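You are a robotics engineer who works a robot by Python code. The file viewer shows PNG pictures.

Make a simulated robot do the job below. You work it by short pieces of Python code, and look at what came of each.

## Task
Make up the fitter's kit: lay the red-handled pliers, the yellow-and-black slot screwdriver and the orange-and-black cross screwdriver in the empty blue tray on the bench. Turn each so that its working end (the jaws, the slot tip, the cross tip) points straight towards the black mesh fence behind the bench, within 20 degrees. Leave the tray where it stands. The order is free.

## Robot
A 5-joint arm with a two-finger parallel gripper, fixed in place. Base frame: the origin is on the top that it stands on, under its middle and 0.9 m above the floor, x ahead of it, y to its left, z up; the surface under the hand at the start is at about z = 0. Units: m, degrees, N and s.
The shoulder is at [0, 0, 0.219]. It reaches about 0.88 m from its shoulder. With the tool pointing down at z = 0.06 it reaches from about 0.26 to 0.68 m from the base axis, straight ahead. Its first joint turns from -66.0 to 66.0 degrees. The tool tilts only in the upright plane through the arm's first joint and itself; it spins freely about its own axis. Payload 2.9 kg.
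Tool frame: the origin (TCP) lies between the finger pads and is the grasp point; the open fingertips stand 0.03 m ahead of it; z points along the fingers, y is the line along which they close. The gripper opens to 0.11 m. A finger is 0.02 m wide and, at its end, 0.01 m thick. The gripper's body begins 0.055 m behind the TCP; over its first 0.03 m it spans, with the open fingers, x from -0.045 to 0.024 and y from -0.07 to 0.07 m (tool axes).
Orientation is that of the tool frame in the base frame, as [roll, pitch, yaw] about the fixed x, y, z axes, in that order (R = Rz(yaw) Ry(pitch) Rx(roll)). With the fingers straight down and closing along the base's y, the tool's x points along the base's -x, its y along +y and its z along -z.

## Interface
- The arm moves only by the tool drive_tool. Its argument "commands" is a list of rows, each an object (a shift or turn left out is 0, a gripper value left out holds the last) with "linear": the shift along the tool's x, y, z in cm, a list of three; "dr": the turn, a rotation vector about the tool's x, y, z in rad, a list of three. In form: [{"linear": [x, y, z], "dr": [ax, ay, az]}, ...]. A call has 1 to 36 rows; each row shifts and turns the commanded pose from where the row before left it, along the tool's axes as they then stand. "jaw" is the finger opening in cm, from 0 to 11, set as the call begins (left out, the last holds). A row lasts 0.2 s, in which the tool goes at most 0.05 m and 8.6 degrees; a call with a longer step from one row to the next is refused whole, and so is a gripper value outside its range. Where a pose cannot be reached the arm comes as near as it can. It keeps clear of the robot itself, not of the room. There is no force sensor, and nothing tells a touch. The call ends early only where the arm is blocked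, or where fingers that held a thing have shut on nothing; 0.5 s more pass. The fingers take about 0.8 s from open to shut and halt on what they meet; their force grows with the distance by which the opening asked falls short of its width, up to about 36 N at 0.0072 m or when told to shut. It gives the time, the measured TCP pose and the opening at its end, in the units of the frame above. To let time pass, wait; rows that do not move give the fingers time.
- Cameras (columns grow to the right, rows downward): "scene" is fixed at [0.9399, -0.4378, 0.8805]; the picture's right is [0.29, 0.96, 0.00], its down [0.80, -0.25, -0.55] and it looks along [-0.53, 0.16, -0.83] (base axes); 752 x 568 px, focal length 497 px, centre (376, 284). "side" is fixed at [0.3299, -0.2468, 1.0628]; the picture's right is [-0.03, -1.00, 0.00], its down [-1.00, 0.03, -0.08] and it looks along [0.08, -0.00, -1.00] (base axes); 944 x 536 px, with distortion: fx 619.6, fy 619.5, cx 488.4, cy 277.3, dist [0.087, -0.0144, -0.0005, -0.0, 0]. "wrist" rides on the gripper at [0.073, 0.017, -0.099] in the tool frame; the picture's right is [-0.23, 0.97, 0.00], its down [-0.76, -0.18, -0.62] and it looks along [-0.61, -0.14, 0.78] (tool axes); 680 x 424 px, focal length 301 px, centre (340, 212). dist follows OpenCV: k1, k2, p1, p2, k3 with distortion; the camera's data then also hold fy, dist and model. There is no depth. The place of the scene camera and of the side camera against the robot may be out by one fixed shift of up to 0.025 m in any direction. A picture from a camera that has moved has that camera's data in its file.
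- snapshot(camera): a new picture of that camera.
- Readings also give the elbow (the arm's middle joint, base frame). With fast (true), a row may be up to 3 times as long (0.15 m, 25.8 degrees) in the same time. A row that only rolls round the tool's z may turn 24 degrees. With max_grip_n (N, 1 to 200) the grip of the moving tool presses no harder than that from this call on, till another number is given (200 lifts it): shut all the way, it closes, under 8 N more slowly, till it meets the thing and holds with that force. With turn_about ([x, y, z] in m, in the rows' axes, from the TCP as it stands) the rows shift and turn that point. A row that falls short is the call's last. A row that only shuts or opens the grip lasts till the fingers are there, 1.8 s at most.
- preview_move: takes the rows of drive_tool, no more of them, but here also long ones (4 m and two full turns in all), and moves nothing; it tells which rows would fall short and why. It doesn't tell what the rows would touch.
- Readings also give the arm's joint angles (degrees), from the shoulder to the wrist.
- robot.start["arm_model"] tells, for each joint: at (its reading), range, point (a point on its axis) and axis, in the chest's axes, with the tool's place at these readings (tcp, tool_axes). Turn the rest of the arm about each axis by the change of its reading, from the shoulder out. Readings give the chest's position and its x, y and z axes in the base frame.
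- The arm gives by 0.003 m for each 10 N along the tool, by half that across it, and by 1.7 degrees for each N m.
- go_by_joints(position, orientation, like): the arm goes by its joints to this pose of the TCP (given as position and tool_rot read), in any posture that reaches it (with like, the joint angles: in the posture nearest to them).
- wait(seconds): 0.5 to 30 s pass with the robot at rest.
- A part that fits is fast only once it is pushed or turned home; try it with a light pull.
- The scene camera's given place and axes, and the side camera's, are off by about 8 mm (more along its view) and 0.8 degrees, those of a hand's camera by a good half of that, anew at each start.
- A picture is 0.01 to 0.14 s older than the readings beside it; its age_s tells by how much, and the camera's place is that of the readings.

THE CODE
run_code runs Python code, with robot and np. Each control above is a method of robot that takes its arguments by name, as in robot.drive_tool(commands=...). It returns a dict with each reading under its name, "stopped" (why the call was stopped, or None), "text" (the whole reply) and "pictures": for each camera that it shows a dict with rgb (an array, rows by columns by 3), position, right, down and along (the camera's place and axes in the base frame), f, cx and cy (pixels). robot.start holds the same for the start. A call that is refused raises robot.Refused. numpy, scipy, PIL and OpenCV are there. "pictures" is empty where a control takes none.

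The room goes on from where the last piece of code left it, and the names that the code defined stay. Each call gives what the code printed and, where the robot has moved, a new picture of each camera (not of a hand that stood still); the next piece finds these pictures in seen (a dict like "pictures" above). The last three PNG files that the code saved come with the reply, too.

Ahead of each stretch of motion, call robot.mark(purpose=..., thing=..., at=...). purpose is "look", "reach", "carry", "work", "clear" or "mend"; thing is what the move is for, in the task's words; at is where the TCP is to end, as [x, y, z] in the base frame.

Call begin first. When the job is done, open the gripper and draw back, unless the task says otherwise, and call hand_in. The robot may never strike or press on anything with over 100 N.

Request:
begin()

```text
The code runs in /workdir/runs/start0.
clock: 0.0
position: [0.3279, -0.4126, 0.2881]
tool_rot: [-180.0, 0.0, 179.9]
finger_gap: 0.1101
joint angles: [51.5, 28.3, 0.0, 69.1, 0.0, 82.5, -51.6]
elbow: [0.1155, -0.1479, 0.5047]
chest position: [0.0, 0.0006, 0.2184]
chest axes: [[1.0, 0.0004, 0.0], [-0.0004, 1.0, 0.0], [0.0, 0.0, 1.0]]
at 0 s; pictures: scene, wrist, side
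```

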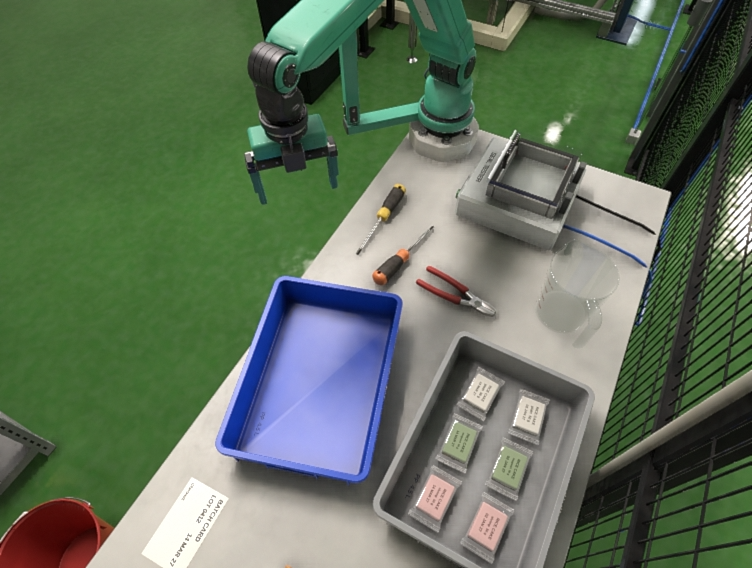

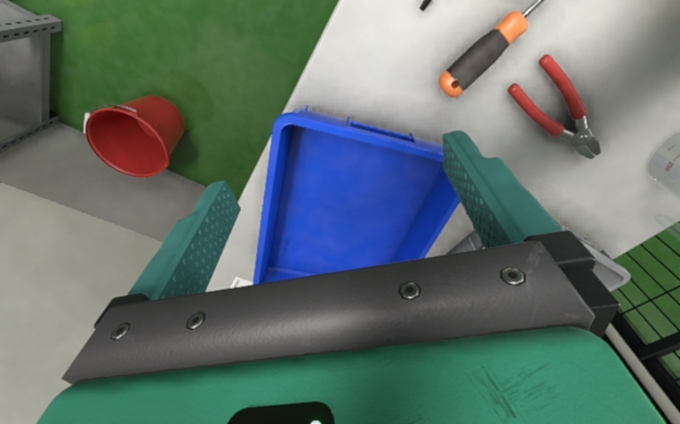

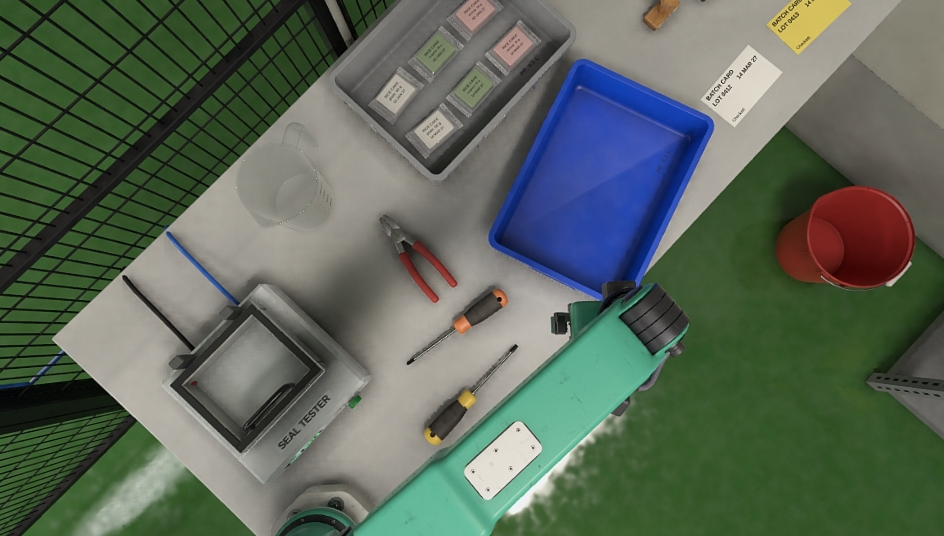

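```python
import cv2, os
from PIL import Image
print(os.getcwd())
s=robot.start
for k,v in s.items():
    if k!='pictures': print(k,':',v)
for c,p in s['pictures'].items():
    print(c,{k:(v if k!='rgb' else v.shape) for k,v in p.items()})
def crop(p,x0,y0,x1,y1,sc,name):
    im=Image.fromarray(p['rgb']).crop((x0,y0,x1,y1)).resize(((x1-x0)*sc,(y1-y0)*sc),Image.BICUBIC)
    im.save(name)
P0=s['pictures']
crop(P0['side'],360,190,560,460,5,'side_tools.png')
crop(P0['scene'],340,170,520,330,6,'scene_tools.png')
crop(P0['wrist'],400,0,640,180,5,'wrist_tools.png')
```

```text
/workdir/runs/start0
stopped : None
text : clock: 0.0
position: [0.3279, -0.4126, 0.2881]
tool_rot: [-180.0, 0.0, 179.9]
finger_gap: 0.1101
joint angles: [51.5, 28.3, 0.0, 69.1, 0.0, 82.5, -51.6]
elbow: [0.1155, -0.1479, 0.5047]
chest position: [0.0, 0.0006, 0.2184]
chest axes: [[1.0, 0.0004, 0.0], [-0.0004, 1.0, 0.0], [0.0, 0.0, 1.0]]
clock : 0.0
position : [0.3279, -0.4126, 0.2881]
tool_rot : [-180.0, 0.0, 179.9]
finger_gap : 0.1101
joint angles : [51.5, 28.3, 0.0, 69.1, 0.0, 82.5, -51.6]
elbow : [0.1155, -0.1479, 0.5047]
chest position : [0.0, 0.0006, 0.2184]
chest axes : [[1.0, 0.0004, 0.0], [-0.0004, 1.0, 0.0], [0.0, 0.0, 1.0]]
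arm_model : {'at': [51.54, 28.32, 0.0, 69.13, 0.0, 82.54, -51.56], 'range': [[-64.0, 64.0], [-84.0, 118.0], [0.0, 0.0], [2.0, 147.0], [0.0, 0.0], [-107.0, 124.0], [-172.0, 172.0]], 'point': [[0.0, 0.0, -0.119], [0.0, 0.0, 0.0], [0.0301, -0.0379, 0.0898], [0.1162, -0.1464, 0.2855], [0.1857, -0.2338, 0.3003], [0.3282, -0.4133, 0.2703], [0.3283, -0.4133, 0.2043]], 'axis': [[0.0, 0.0, -1.0], [0.7831, 0.6219, 0.0], [0.0, 0.0, 0.0], [0.7831, 0.6219, 0.0], [0.0, 0.0, 0.0], [0.7831, 0.6219, 0.0], [0.0001, -0.0001, -1.0]], 'slides': [False, False, False, False, False, False, False], 'tcp': [0.3283, -0.4133, 0.0693], 'tool_axes': [[-1.0, -0.0003, -0.0001], [-0.0003, 1.0, -0.0001], [0.0001, -0.0001, -1.0]]}
scene {'position': array([ 0.9399, -0.4378,  0.8805]), 'right': array([0.2939, 0.9558, 0.    ]), 'down': array([ 0.7977, -0.2453, -0.551 ]), 'along': array([-0.5266,  0.1619, -0.8345]), 'f': 496.9, 'cx': 376.0, 'cy': 284.0, 'age_s': 0.068, 'rgb': (568, 752, 3)}
wrist {'position': array([ 0.2543, -0.3964,  0.386 ]), 'right': array([0.2265, 0.974 , 0.0011]), 'down': array([ 0.7618, -0.1779,  0.623 ]), 'along': array([ 0.607 , -0.1403, -0.7822]), 'f': 301.0, 'cx': 340.0, 'cy': 212.0, 'age_s': 0.021, 'rgb': (424, 680, 3)}
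side {'position': array([ 0.3299, -0.2468,  1.0628]), 'right': array([-0.0331, -0.9995,  0.    ]), 'down': array([-0.9959,  0.033 , -0.0844]), 'along': array([ 0.0844, -0.0028, -0.9964]), 'f': 619.6, 'cx': 488.4, 'cy': 277.3, 'fy': 619.5, 'dist': array([ 0.087 , -0.0144, -0.0005, -0.    ,  0.    ]), 'model': 'radial', 'age_s': 0.104, 'rgb': (536, 944, 3)}
at 0 s; pictures: side_tools.png, scene_tools.png, wrist_tools.png
```

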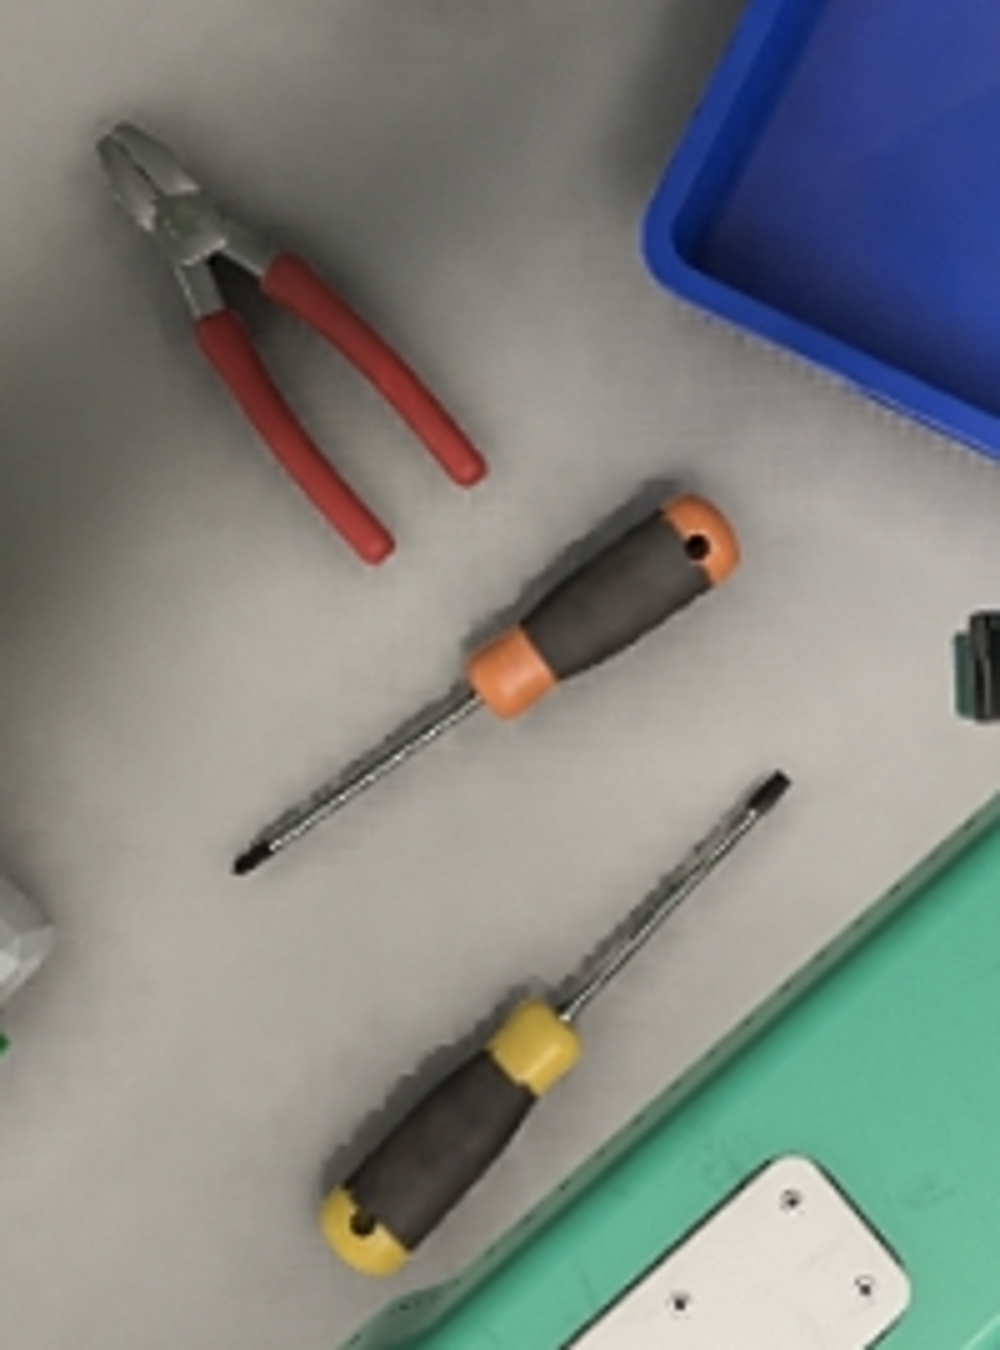

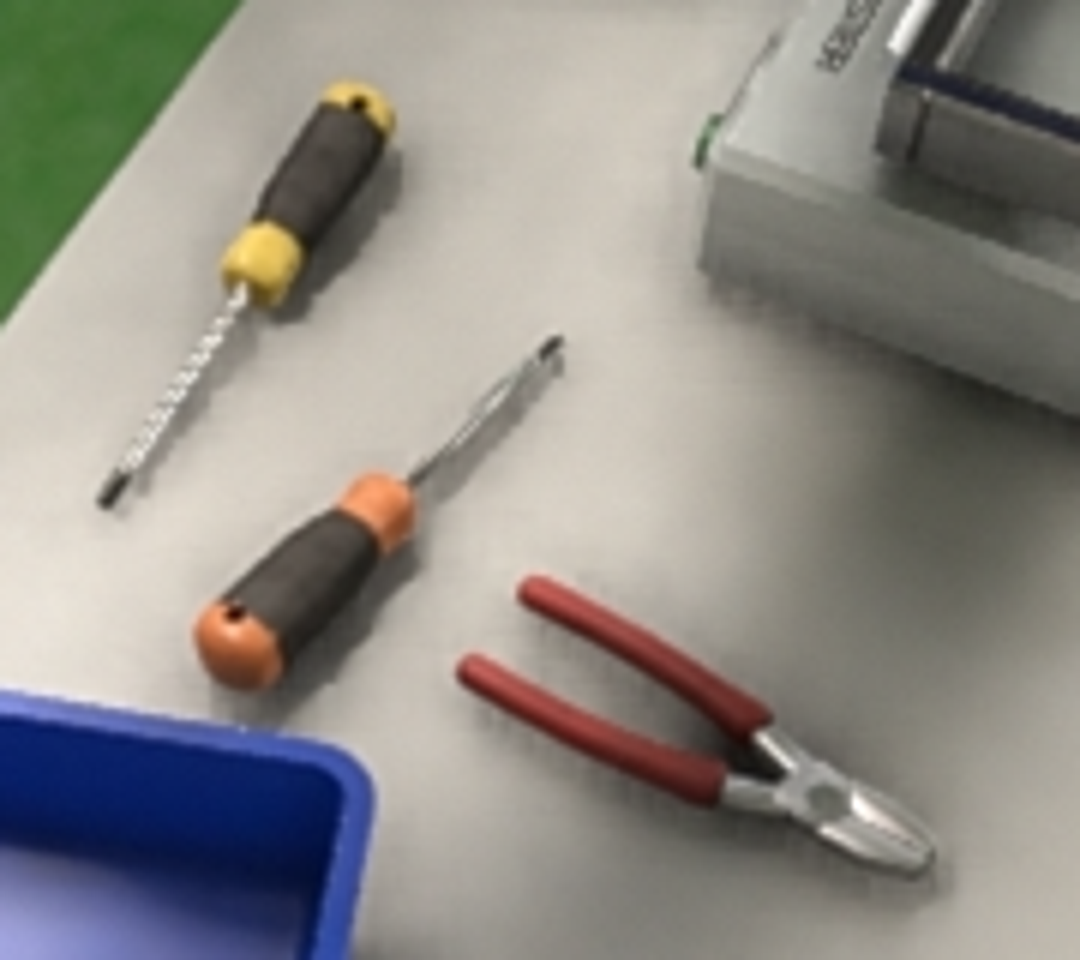

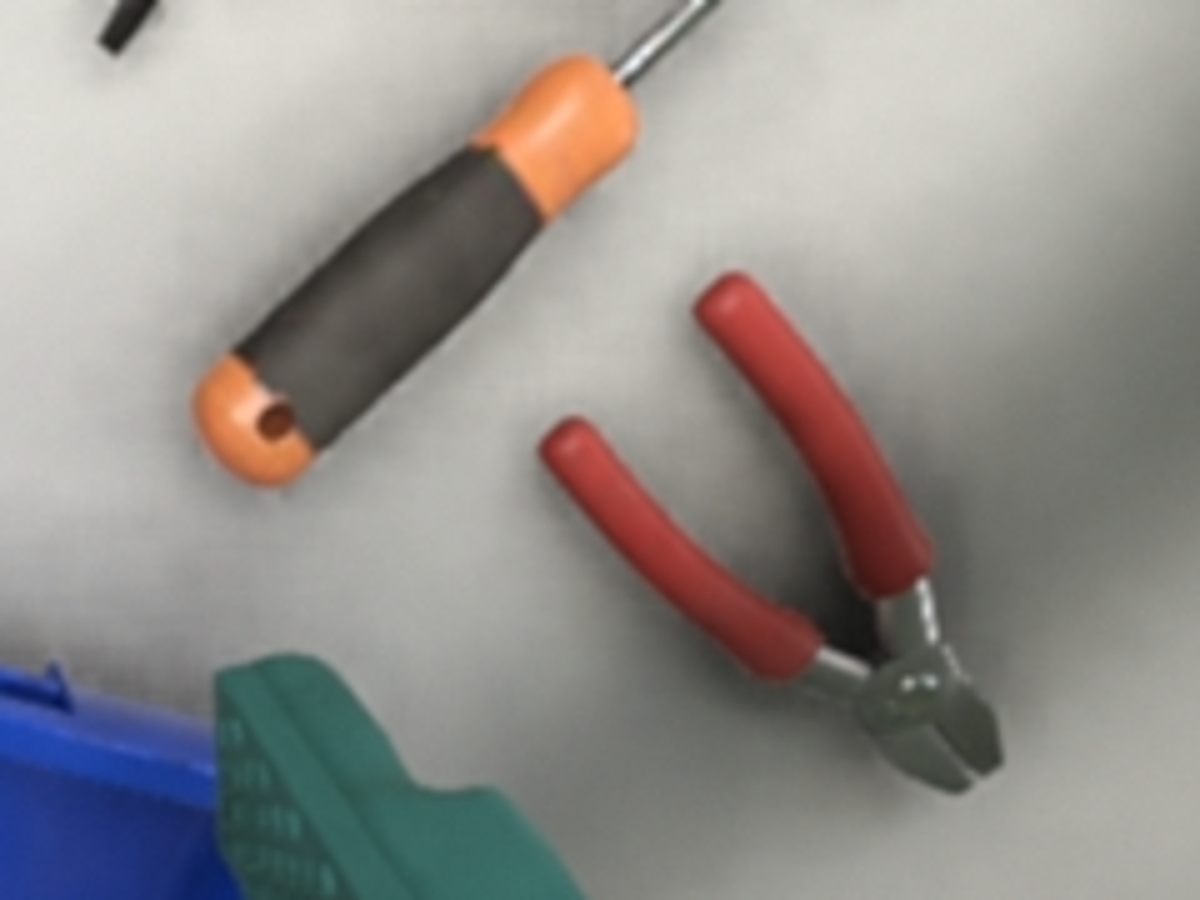

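```python
crop(P0['side'],470,40,730,320,4,'side_tray.png')
crop(P0['scene'],200,260,420,500,5,'scene_tray.png')
crop(P0['wrist'],220,90,500,300,4,'wrist_tray.png')
```

```text
at 0 s; pictures: side_tray.png, scene_tray.png, wrist_tray.png
```

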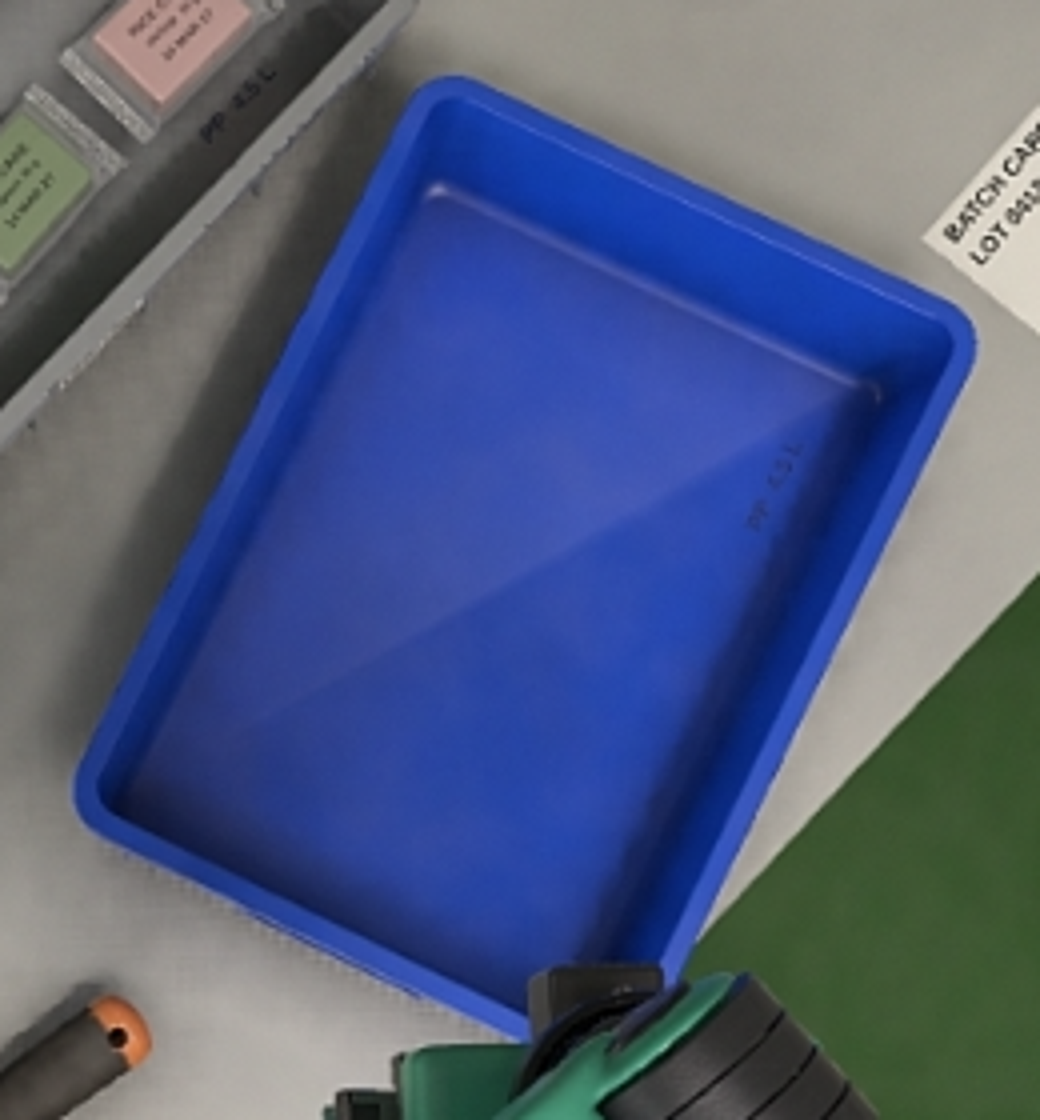

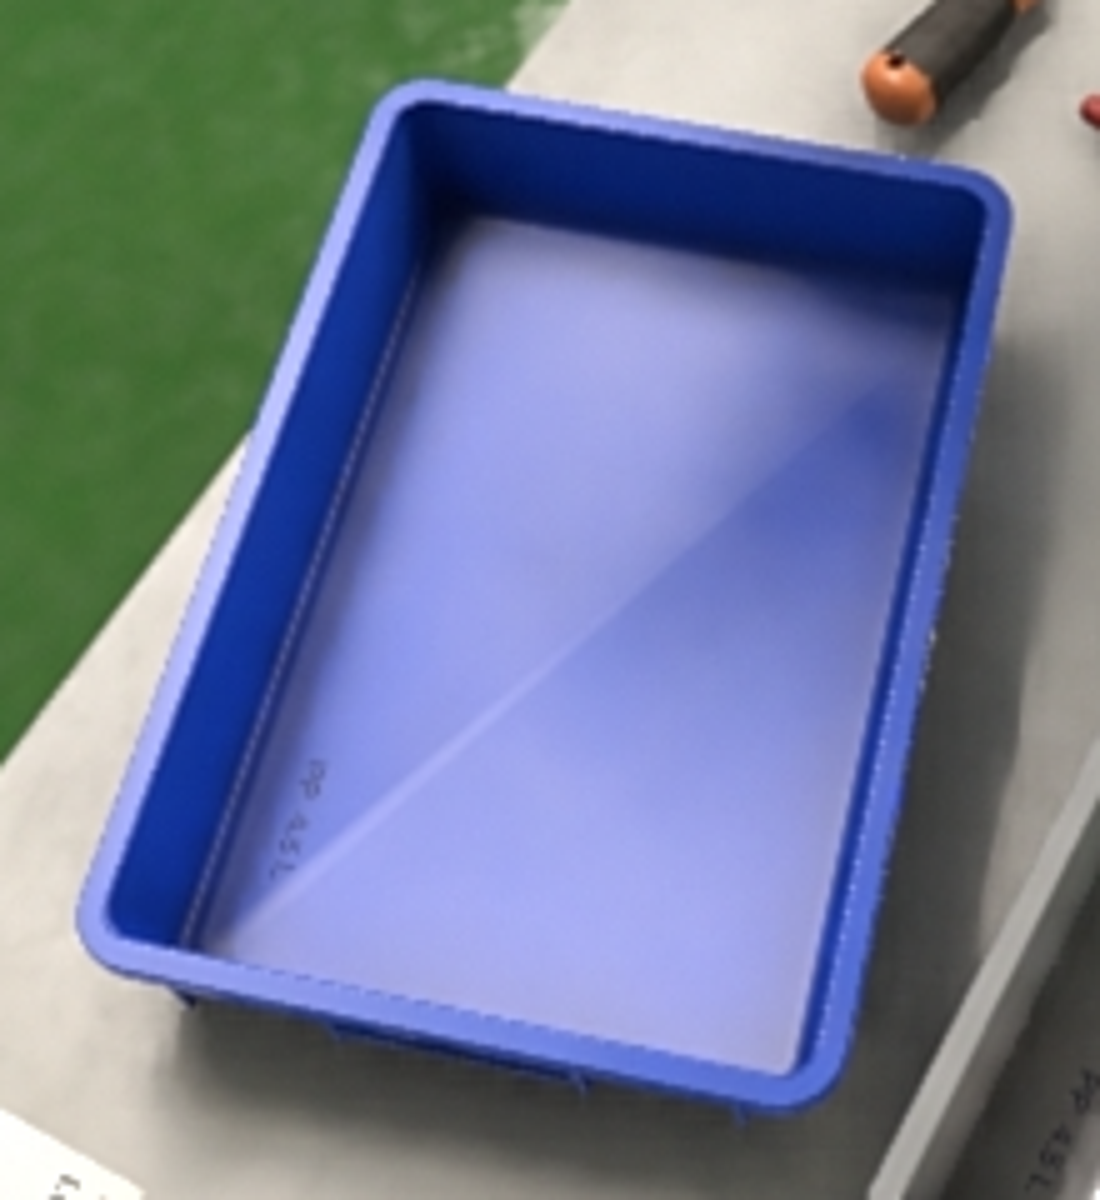

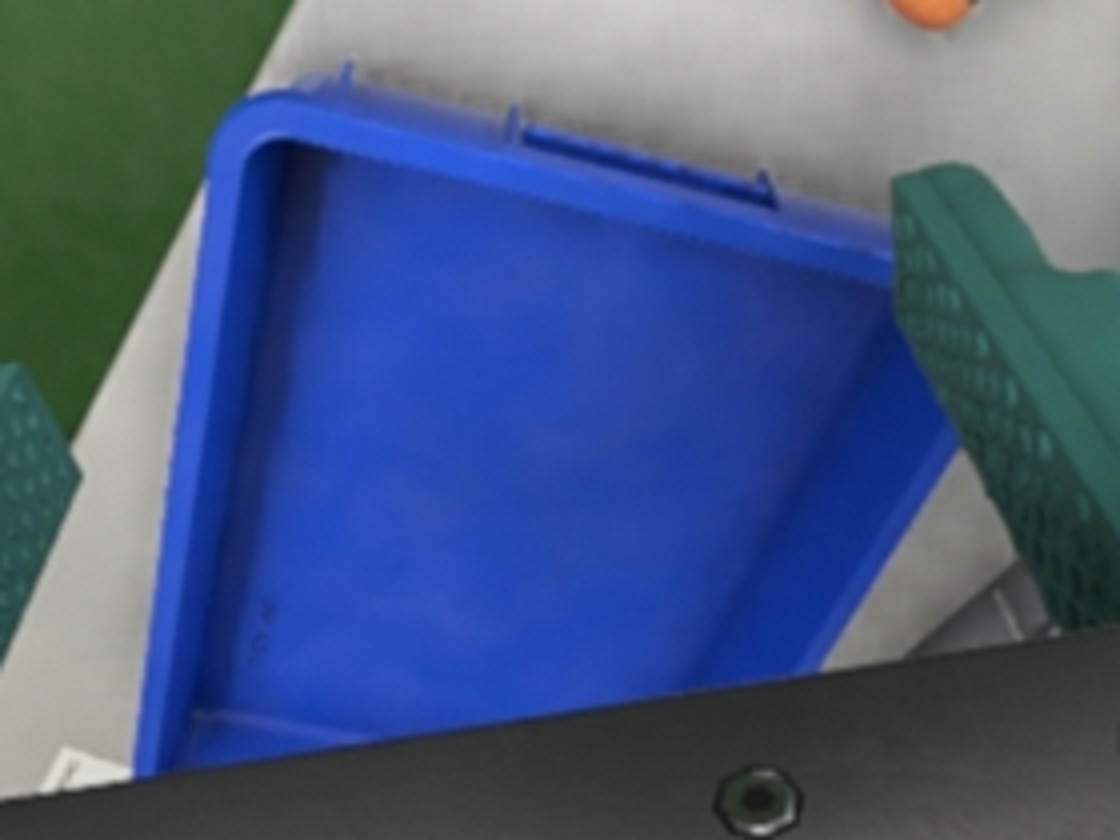

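```python
from scipy.spatial.transform import Rotation as Rot
from scipy.optimize import least_squares
np.set_printoptions(precision=4,suppress=True,linewidth=150)
def norm_xy(p,u,v):
    if 'dist' in p:
        K=np.array([[p['f'],0,p['cx']],[0,p['fy'],p['cy']],[0,0,1.]])
        return cv2.undistortPoints(np.array([[[u,v]]],float),K,np.array(p['dist']))[0,0]
    return np.array([(u-p['cx'])/p['f'],(v-p['cy'])/p['f']])
def ray(p,u,v):
    x,y=norm_xy(p,u,v)
    d=x*np.array(p['right'])+y*np.array(p['down'])+np.array(p['along'])
    return np.array(p['position']),d/np.linalg.norm(d)
def onz(p,u,v,z):
    o,d=ray(p,u,v); return o+d*(z-o[2])/d[2]
def proj(p,X):
    X=np.array(X,float)-p['position']
    x,y,z=X@p['right'],X@p['down'],X@p['along']
    x,y=x/z,y/z
    if 'dist' in p:
        k1,k2,p1,p2,k3=p['dist']; r2=x*x+y*y; k=1+k1*r2+k2*r2*r2+k3*r2**3
        x,y=x*k+2*p1*x*y+p2*(r2+2*x*x),y*k+p1*(r2+2*y*y)+2*p2*x*y
        return np.array([p['cx']+p['f']*x,p['cy']+p['fy']*y]).T
    return np.array([p['cx']+p['f']*x,p['cy']+p['f']*y]).T
def tri(rs):
    A=np.zeros((3,3));b=np.zeros(3)
    for o,d in rs:
        M=np.eye(3)-np.outer(d,d);A+=M;b+=M@o
    X=np.linalg.solve(A,b)
    return X,[round(float(np.linalg.norm(np.cross(X-o,d))),4) for o,d in rs]
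sT=lambda u,v:(360+u/5,190+v/5); cT=lambda u,v:(340+u/6,170+v/6); wT=lambda u,v:(400+u/5,v/5)
sR=lambda u,v:(470+u/4,40+v/4); cR=lambda u,v:(200+u/5,260+v/5); wR=lambda u,v:(220+u/4,90+v/4)
obs={
'o_hole':{'side':sT(697,546),'scene':cT(234,611),'wrist':wT(275,420)},
'o_tip':{'side':sT(234,871),'scene':cT(561,338)},
'o_neck':{'side':sT(480,699),'scene':cT(405,486),'wrist':wT(615,79)},
'y_hole':{'side':sT(363,1223),'scene':cT(359,103)},
'y_tip':{'side':sT(785,775),'scene':cT(103,504),'wrist':wT(107,48)},
'y_neck':{'side':sT(564,1019),'scene':cT(243,288)},
'p_tip':{'side':sT(108,133),'scene':cT(932,860),'wrist':wT(980,781)},
'p_piv':{'side':sT(187,220),'scene':cT(828,797),'wrist':wT(912,697)},
'p_h1':{'side':sT(377,547),'scene':cT(535,592),'wrist':wT(728,302)},
'p_h2':{'side':sT(468,469),'scene':cT(474,671),'wrist':wT(571,446)},
't_A':{'side':sR(103,803),'scene':cR(980,198)},   # inner rim corner near robot, fence side
't_B':{'side':sR(443,99),'scene':cR(803,1068)},
't_C':{'side':sR(950,331),'scene':cR(113,928)},
't_D':{'scene':cR(410,104),'wrist':wR(258,146)},
't_L':{'side':sR(795,452),'scene':cR(277,870),'wrist':wR(255,660)},
't_P':{'side':sR(757,518),'scene':cR(314,778),'wrist':wR(267,612)},
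'card':{'side':sR(922,240),'scene':(229,497),'wrist':wR(62,748)},
}
for k,o in obs.items():
    rs={c:ray(P0[c],*uv) for c,uv in o.items()}
    print(k,tri(list(rs.values())), 'fixed only',tri([rs['side'],rs['scene']]) if 'side' in rs else None)
    print('     ',{c:onz(P0[c],*uv,0.01)[:2] for c,uv in o.items()})
for name,c,pts in [('back','side',[(53,340),(190,207),(330,72)]),('front','side',[(645,275),(780,130),(900,2)]),('back','scene',[(670,192),(620,370),(565,566)]),('front','scene',[(405,138),(302,277),(88,566)]),('end','side',[(53,340),(255,534)])]:
    X=np.array([onz(P0[c],*uv,0) for uv in pts]); d=X[-1]-X[0]
    print(name,c,X[:,:2].tolist(),np.degrees(np.arctan2(d[1],d[0])))
```

```text
o_hole (array([ 0.38  , -0.2717,  0.0276]), [0.0048, 0.0143, 0.0188]) fixed only (array([ 0.3808, -0.2632,  0.039 ]), [0.0036, 0.0036])
      {'side': array([ 0.3811, -0.2672]), 'scene': array([ 0.3627, -0.2537]), 'wrist': array([ 0.3871, -0.2859])}
o_tip (array([ 0.2789, -0.1034,  0.0118]), [0.005, 0.005]) fixed only (array([ 0.2789, -0.1034,  0.0118]), [0.005, 0.005])
      {'side': array([ 0.2771, -0.1079]), 'scene': array([ 0.2788, -0.0978])}
o_neck (array([ 0.332 , -0.193 ,  0.0033]), [0.0014, 0.0175, 0.0188]) fixed only (array([ 0.3338, -0.1866,  0.0211]), [0.0063, 0.0063])
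      {'side': array([ 0.3318, -0.192 ]), 'scene': array([ 0.3279, -0.1773]), 'wrist': array([ 0.3329, -0.2166])}
y_hole (array([ 0.1665, -0.1469,  0.0401]), [0.0047, 0.0047]) fixed only (array([ 0.1665, -0.1469,  0.0401]), [0.0047, 0.0047])
      {'side': array([ 0.1602, -0.1485]), 'scene': array([ 0.1402, -0.1319])}
y_tip (array([ 0.3027, -0.2991,  0.0029]), [0.0046, 0.0151, 0.0195]) fixed only (array([ 0.3042, -0.2899,  0.0132]), [0.0044, 0.0044])
      {'side': array([ 0.3028, -0.2942]), 'scene': array([ 0.3033, -0.2852]), 'wrist': array([ 0.3031, -0.3204])}
y_neck (array([ 0.2269, -0.2129,  0.0205]), [0.0048, 0.0048]) fixed only (array([ 0.2269, -0.2129,  0.0205]), [0.0048, 0.0048])
      {'side': array([ 0.2243, -0.2172]), 'scene': array([ 0.2197, -0.2055])}
p_tip (array([ 0.5331, -0.0712,  0.0045]), [0.0032, 0.0136, 0.0159]) fixed only (array([ 0.5305, -0.0665,  0.0152]), [0.0049, 0.0049])
      {'side': array([ 0.5295, -0.0703]), 'scene': array([ 0.5293, -0.0593]), 'wrist': array([ 0.5304, -0.0941])}
p_piv (array([ 0.501 , -0.0969,  0.0056]), [0.0019, 0.0151, 0.0164]) fixed only (array([ 0.4994, -0.0924,  0.0193]), [0.0058, 0.0058])
      {'side': array([ 0.4986, -0.0966]), 'scene': array([ 0.4962, -0.0828]), 'wrist': array([ 0.4988, -0.1191])}
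p_h1 (array([ 0.3861, -0.1594, -0.0029]), [0.0022, 0.0151, 0.0171]) fixed only (array([ 0.386 , -0.1539,  0.0116]), [0.0051, 0.0051])
      {'side': array([ 0.3844, -0.1585]), 'scene': array([ 0.3864, -0.1484]), 'wrist': array([ 0.3841, -0.1854])}
p_h2 (array([ 0.412 , -0.1924, -0.0009]), [0.0031, 0.0147, 0.0175]) fixed only (array([ 0.4114, -0.1857,  0.0114]), [0.0047, 0.0047])
      {'side': array([ 0.4099, -0.1901]), 'scene': array([ 0.412 , -0.1808]), 'wrist': array([ 0.4094, -0.2163])}
t_A (array([ 0.4739, -0.2592,  0.0723]), [0.0044, 0.0044]) fixed only (array([ 0.4739, -0.2592,  0.0723]), [0.0044, 0.0044])
      {'side': array([ 0.4815, -0.2644]), 'scene': array([ 0.4394, -0.2409])}
t_B (array([ 0.7593, -0.4101,  0.0682]), [0.0025, 0.0025]) fixed only (array([ 0.7593, -0.4101,  0.0682]), [0.0025, 0.0025])
      {'side': array([ 0.7837, -0.4222]), 'scene': array([ 0.7471, -0.4056])}
t_C (array([ 0.6531, -0.61  ,  0.07  ]), [0.0019, 0.0019]) fixed only (array([ 0.6531, -0.61  ,  0.07  ]), [0.0019, 0.0019])
      {'side': array([ 0.6724, -0.6341]), 'scene': array([ 0.6326, -0.6207])}
t_D (array([ 0.3683, -0.4682,  0.0791]), [0.0143, 0.0143]) fixed only None
      {'scene': array([ 0.3246, -0.456 ]), 'wrist': array([ 0.391, -0.502])}
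t_L (array([ 0.624 , -0.5726,  0.0051]), [0.0048, 0.0092, 0.0138]) fixed only (array([ 0.6255, -0.5666,  0.0015]), [0.0022, 0.0022])
      {'side': array([ 0.6228, -0.5662]), 'scene': array([ 0.6293, -0.5632]), 'wrist': array([ 0.6195, -0.585 ])}
t_P (array([ 0.5954, -0.5551,  0.0066]), [0.0052, 0.0101, 0.0152]) fixed only (array([ 0.597 , -0.5483,  0.0031]), [0.0024, 0.0024])
      {'side': array([ 0.5948, -0.5488]), 'scene': array([ 0.6005, -0.5451]), 'wrist': array([ 0.5922, -0.5696])}
card (array([ 0.7015, -0.6565, -0.0139]), [0.0309, 0.0308, 0.0601]) fixed only (array([ 0.7162, -0.6255,  0.0008]), [0.002, 0.002])
      {'side': array([ 0.7126, -0.6242]), 'scene': array([ 0.7191, -0.6216]), 'wrist': array([ 0.6563, -0.6963])}
back side [[0.3398873518303792, 0.4698151760165147], [0.556816840756416, 0.2544943102575973], [0.7883383136809495, 0.014547171945241938]] -45.43219225735231
front side [[0.4149648992112885, -0.5179921287272259], [0.6570303896051266, -0.7588182335978271], [0.8677334204777052, -0.9675334479111931]] -44.79507674388849
back scene [[0.33838033553767555, 0.4912035876617112], [0.7086432360914929, 0.11972888693310796], [0.9689865788239017, -0.14135798255769444]] -45.088691217555876
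front scene [[-0.03383969257403219, -0.05848216790555727], [0.3204725713630556, -0.41328865990410807], [0.7524465717665647, -0.8455734937703607]] -45.02931694454467
end side [[0.3398873518303792, 0.4698151760165147], [0.013869459863052602, 0.14315213031159738]] -134.9433650163066
at 0 s; pictures: none, as the robot has not moved
```

```python
from PIL import ImageDraw
def cropm(p,x0,y0,x1,y1,sc,name,pts=()):
    im=Image.fromarray(p['rgb']).crop((x0,y0,x1,y1)).resize(((x1-x0)*sc,(y1-y0)*sc),Image.BICUBIC)
    d=ImageDraw.Draw(im)
    for X in pts:
        u,v=proj(p,X); u=(u-x0)*sc; v=(v-y0)*sc
        d.ellipse((u-3,v-3,u+3,v+3),fill=(255,0,255))
    im.save(name)
def Rof(r): return Rot.from_euler('xyz',r['tool_rot'],degrees=True).as_matrix()
R0=Rof(s); p0=np.array(s['position'])
tips=[p0+R0@np.array([x,y,0.03]) for x in(-.01,.01) for y in(-.065,-.055,.055,.065)]
cropm(P0['scene'],230,90,360,220,8,'a.png',tips)
cropm(P0['wrist'],0,0,680,424,2,'b.png',tips)
circ=[[0.08*np.cos(a),0.08*np.sin(a),0] for a in np.linspace(0,6.28,24)]+[[0,0,z] for z in (0,.05,.1,.219)]
cropm(P0['scene'],390,30,510,180,7,'c.png',circ)
```

```text
at 0 s; pictures: a.png, b.png, c.png
```

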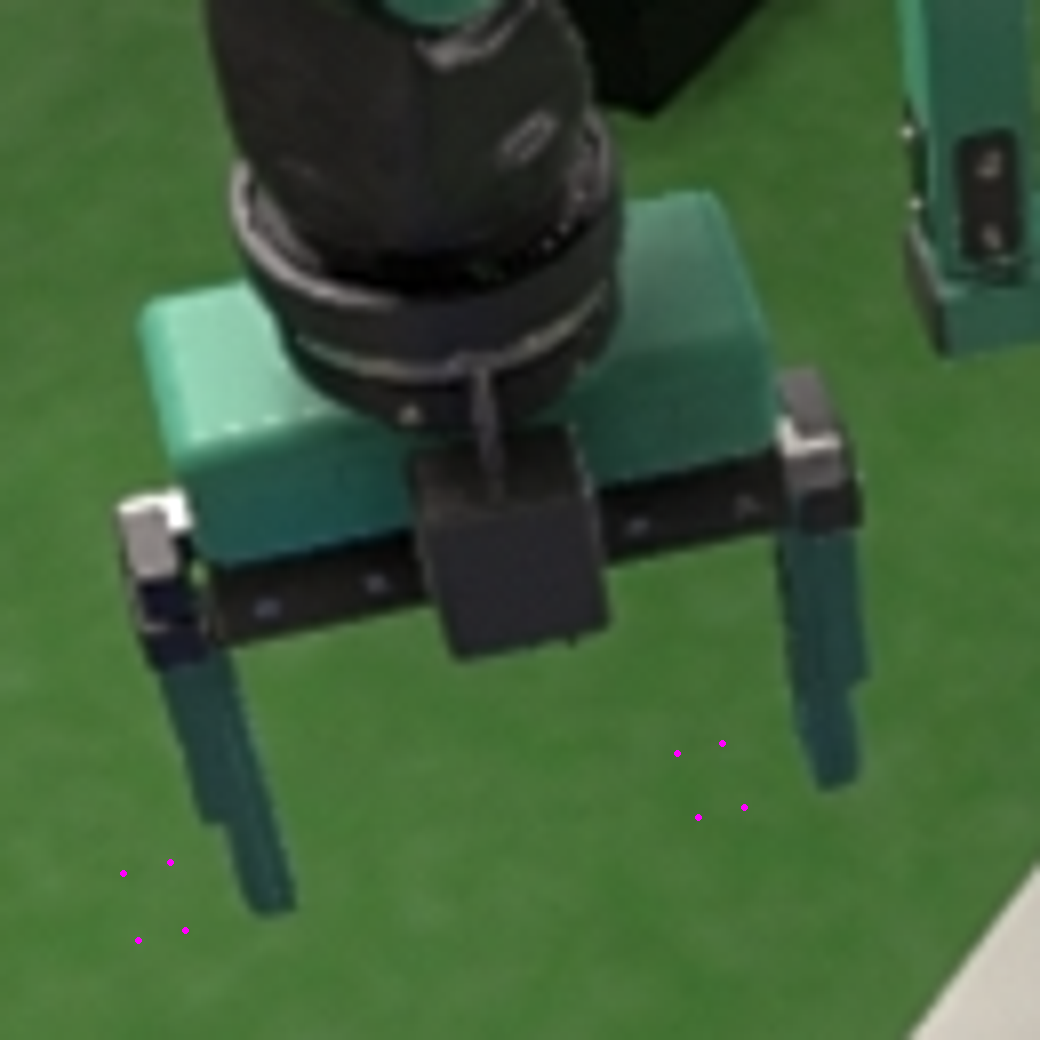

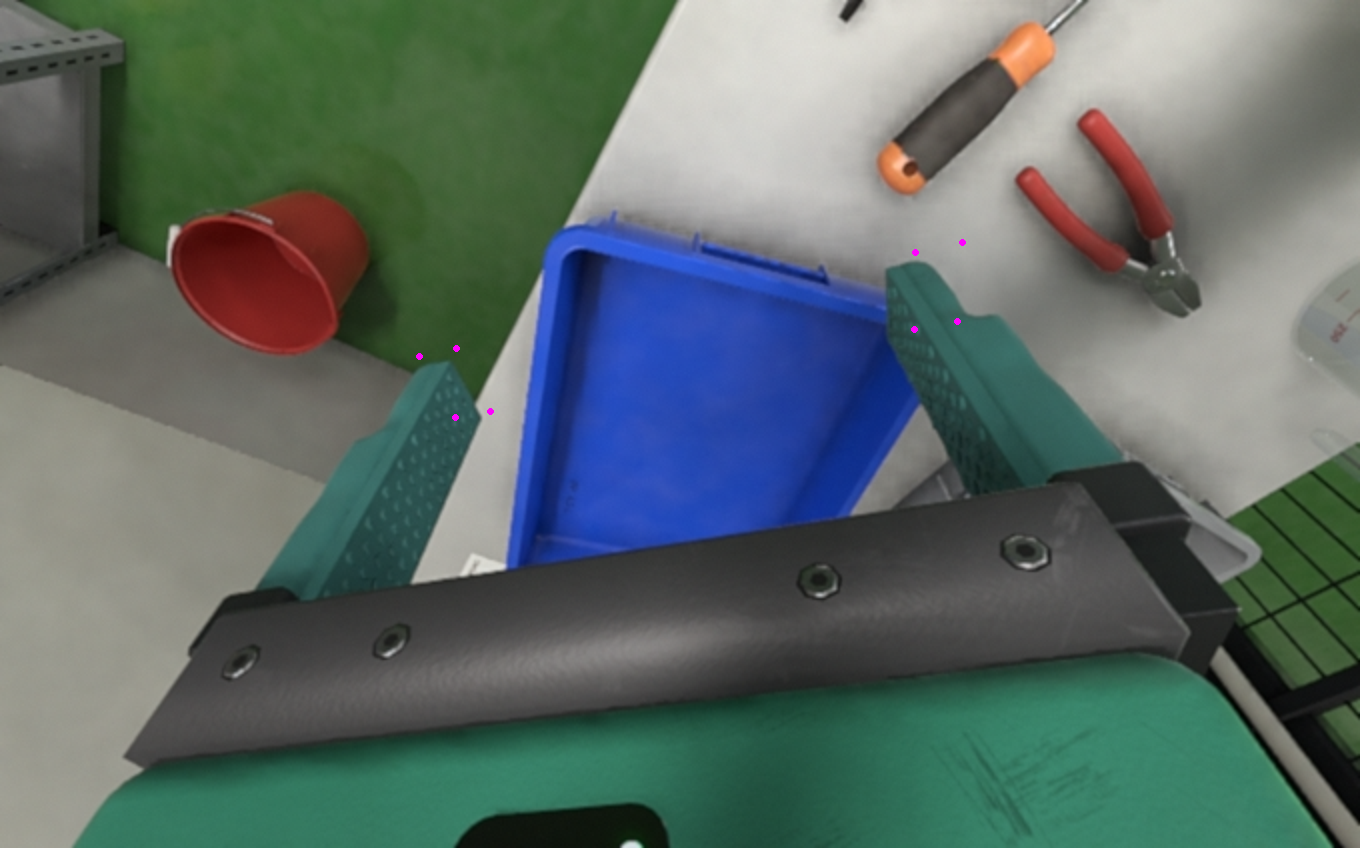

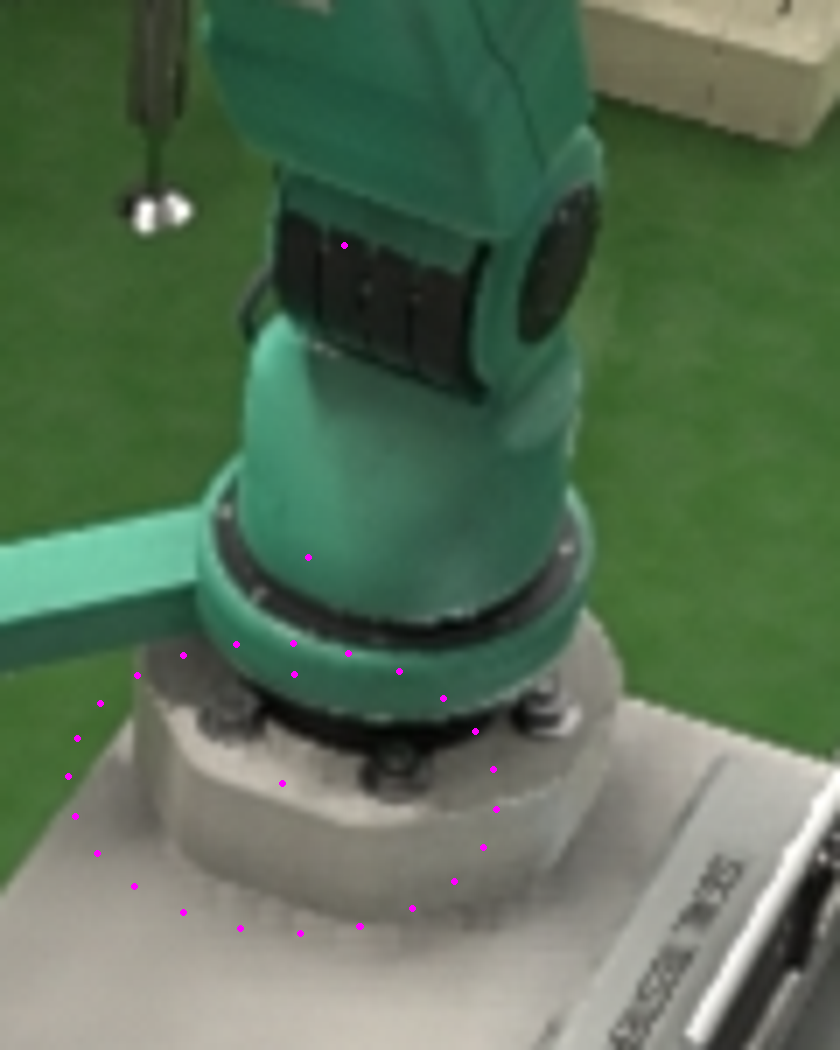

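```python
obs.pop('card',None)
# views: name -> (camera kind, picture, tool R, tool p)
views={'side':('side',P0['side'],R0,p0),'scene':('scene',P0['scene'],R0,p0),'wrist':('wrist',P0['wrist'],R0,p0)}
cA=lambda u,v:(230+u/8,90+v/8); cC=lambda u,v:(390+u/7,30+v/7)
# tool-fixed points: (view, tool xyz, uv, sigma px)
toolobs=[('scene',[-.009,-.06,.03],cA(272,913),0.8),('scene',[-.009,.06,.03],cA(836,788),0.8),
('wrist',[.009,-.055,.03],(224,180.5),1.5),('wrist',[-.009,-.055,.03],(240.5,209),1.5),
('wrist',[.009,.055,.03],(443,135),1.5),('wrist',[-.009,.055,.03],(444,169),1.5)]
obs['base']={'scene':cC(395,545)}
obs['b_corner']={'side':(53,340),'scene':(670.5,192)}
obs['card']={'side':sR(922,240),'scene':(229,497.5)}
pri={'base':([0,0,.1],[.001,.001,.03]),'b_corner':([.33,.46,0],[1,1,.001]),'card':([.7,-.65,0],[1,1,.001]),
 't_L':([.6,-.58,.003],[1,1,.002]),'t_P':([.6,-.58,.003],[1,1,.002]),'p_h1':([.4,-.2,.007],[1,1,.003]),'p_h2':([.4,-.2,.007],[1,1,.003]),
 'o_neck':([.3,-.2,.013],[1,1,.003]),'y_neck':([.3,-.2,.013],[1,1,.003])}
def fixcam(kind,p,c,R=None):
    q=dict(p)
    if kind=='wrist':
        dp=R@c[15:18]; dR=Rot.from_rotvec(R@c[18:21]).as_matrix()
    else:
        i=3 if kind=='side' else 9
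        dp=c[:3]+c[i:i+3]; dR=Rot.from_rotvec(c[i+3:i+6]).as_matrix()
    q['position']=np.array(p['position'])+dp
    for k in('right','down','along'): q[k]=dR@np.array(p[k])
    return q
def BA(verbose=True):
    global CAL,PT,V
    names=list(obs)
    X0=[]
    for n in names:
        if len(obs[n])>1: X0.append(tri([ray(views[v][1],*uv) for v,uv in obs[n].items()])[0])
        else: X0.append(np.array(pri[n][0],float))
    sig=np.array([.015]*3+([.005]*3+[.008]*3)*2+[.003]*3+[.005]*3)
    def res(x,lab=None):
        c=x[:21]; r=list(c/sig)
        Vv={v:fixcam(k,p,c,R) for v,(k,p,R,t) in views.items()}
        for i,n in enumerate(names):
            X=x[21+3*i:24+3*i]
            for v,uv in obs[n].items():
                sg=0.6
                if views[v][0]=='wrist': sg=max(1.0,0.0008*301/((X0[i]-Vv[v]['position'])@Vv[v]['along']))
                e=proj(Vv[v],X)-uv; r+=list(e/sg)
                if lab is not None and np.abs(e/sg).max()>1.5: print('  res',n,v,e)
            if n in pri: r+=list((X-pri[n][0])/pri[n][1])
        for v,T,uv,sg in toolobs:
            e=proj(Vv[v],views[v][3]+views[v][2]@np.array(T))-uv; r+=list(e/sg)
            if lab is not None and np.abs(e/sg).max()>1.: print('  res tool',v,T,e)
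        return np.array(r)
    sol=least_squares(res,np.r_[np.zeros(21),np.ravel(X0)],loss='soft_l1',x_scale=0.01)
    CAL=sol.x[:21]; PT={n:sol.x[21+3*i:24+3*i] for i,n in enumerate(names)}
    V={v:fixcam(k,p,CAL,R) for v,(k,p,R,t) in views.items()}
    if verbose:
        res(sol.x,1); print('cost',sol.cost); print(CAL.reshape(-1,3))
        for n in names: print(n,PT[n])
BA()
def ortho(p,z,x0,x1,y0,y1,res=0.0004,name=None,org=(0,0),ang=0,grid=0.02,pts=()):
    a=np.arange(x0,x1,res); b=np.arange(y1,y0,-res)
    A,B=np.meshgrid(a,b); ca,sa=np.cos(np.radians(ang)),np.sin(np.radians(ang))
    X=np.stack([org[0]+ca*A-sa*B,org[1]+sa*A+ca*B,np.full_like(A,z)],-1).reshape(-1,3)
    uv=(proj(p,X)-0.5).reshape(*A.shape,2).astype(np.float32)
    im=Image.fromarray(cv2.remap(p['rgb'],uv[...,0],uv[...,1],cv2.INTER_CUBIC))
    d=ImageDraw.Draw(im,'RGBA')
    if grid:
        for g in np.arange(np.ceil(x0/grid)*grid,x1,grid):
            d.line([((g-x0)/res,0),((g-x0)/res,im.size[1])],fill=(255,255,0,70)); d.text(((g-x0)/res+2,2),'%.2f'%g,fill=(255,255,0,255))
        for g in np.arange(np.ceil(y0/grid)*grid,y1,grid):
            d.line([(0,(y1-g)/res),(im.size[0],(y1-g)/res)],fill=(255,255,0,70)); d.text((2,(y1-g)/res+2),'%.2f'%g,fill=(255,255,0,255))
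    for P in pts:
        dx,dy=P[0]-org[0],P[1]-org[1]; u=(ca*dx+sa*dy-x0)/res; v=(y1-(-sa*dx+ca*dy))/res
        d.ellipse((u-3,v-3,u+3,v+3),fill=(255,0,255,255))
    if name: im.save(name)
    return im
ortho(V['side'],0.012,0.12,0.58,-0.36,-0.04,name='a.png')
ortho(V['side'],0.068,0.50,0.94,-0.30,0.02,name='b.png',ang=-28)
ortho(V['scene'],0.003,0.50,0.94,-0.30,0.02,name='c.png',ang=-28)
```

```text
res o_neck scene [-1.3042  0.3602]
cost 10.671367972019222
[[-0.0075 -0.0141 -0.0022]
 [ 0.0009 -0.0017  0.0022]
 [-0.0023 -0.0034  0.0012]
 [-0.0017  0.0004 -0.0025]
 [-0.009  -0.0035  0.0078]
 [ 0.0034  0.0054 -0.0035]
 [-0.0021  0.0037  0.0029]]
o_hole [ 0.3762 -0.2854  0.0327]
o_tip [ 0.2736 -0.1257  0.0044]
o_neck [ 0.3287 -0.2101  0.0135]
y_hole [ 0.1603 -0.1692  0.0309]
y_tip [ 0.2996 -0.3126  0.0065]
y_neck [ 0.2215 -0.2356  0.0128]
p_tip [ 0.5259 -0.0889  0.0131]
p_piv [ 0.4944 -0.1145  0.0147]
p_h1 [ 0.3818 -0.1763  0.0072]
p_h2 [ 0.4073 -0.208   0.0073]
t_A [ 0.4699 -0.2809  0.0689]
t_B [ 0.7552 -0.43    0.0705]
t_C [ 0.6504 -0.63    0.0708]
t_D [ 0.3654 -0.48    0.0701]
t_L [ 0.6229 -0.5869  0.0024]
t_P [ 0.5943 -0.5691  0.003 ]
base [-0.     -0.      0.0941]
b_corner [0.3359 0.4504 0.    ]
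card [ 0.7139 -0.6461  0.0002]
at 0 s; pictures: a.png, b.png, c.png
```

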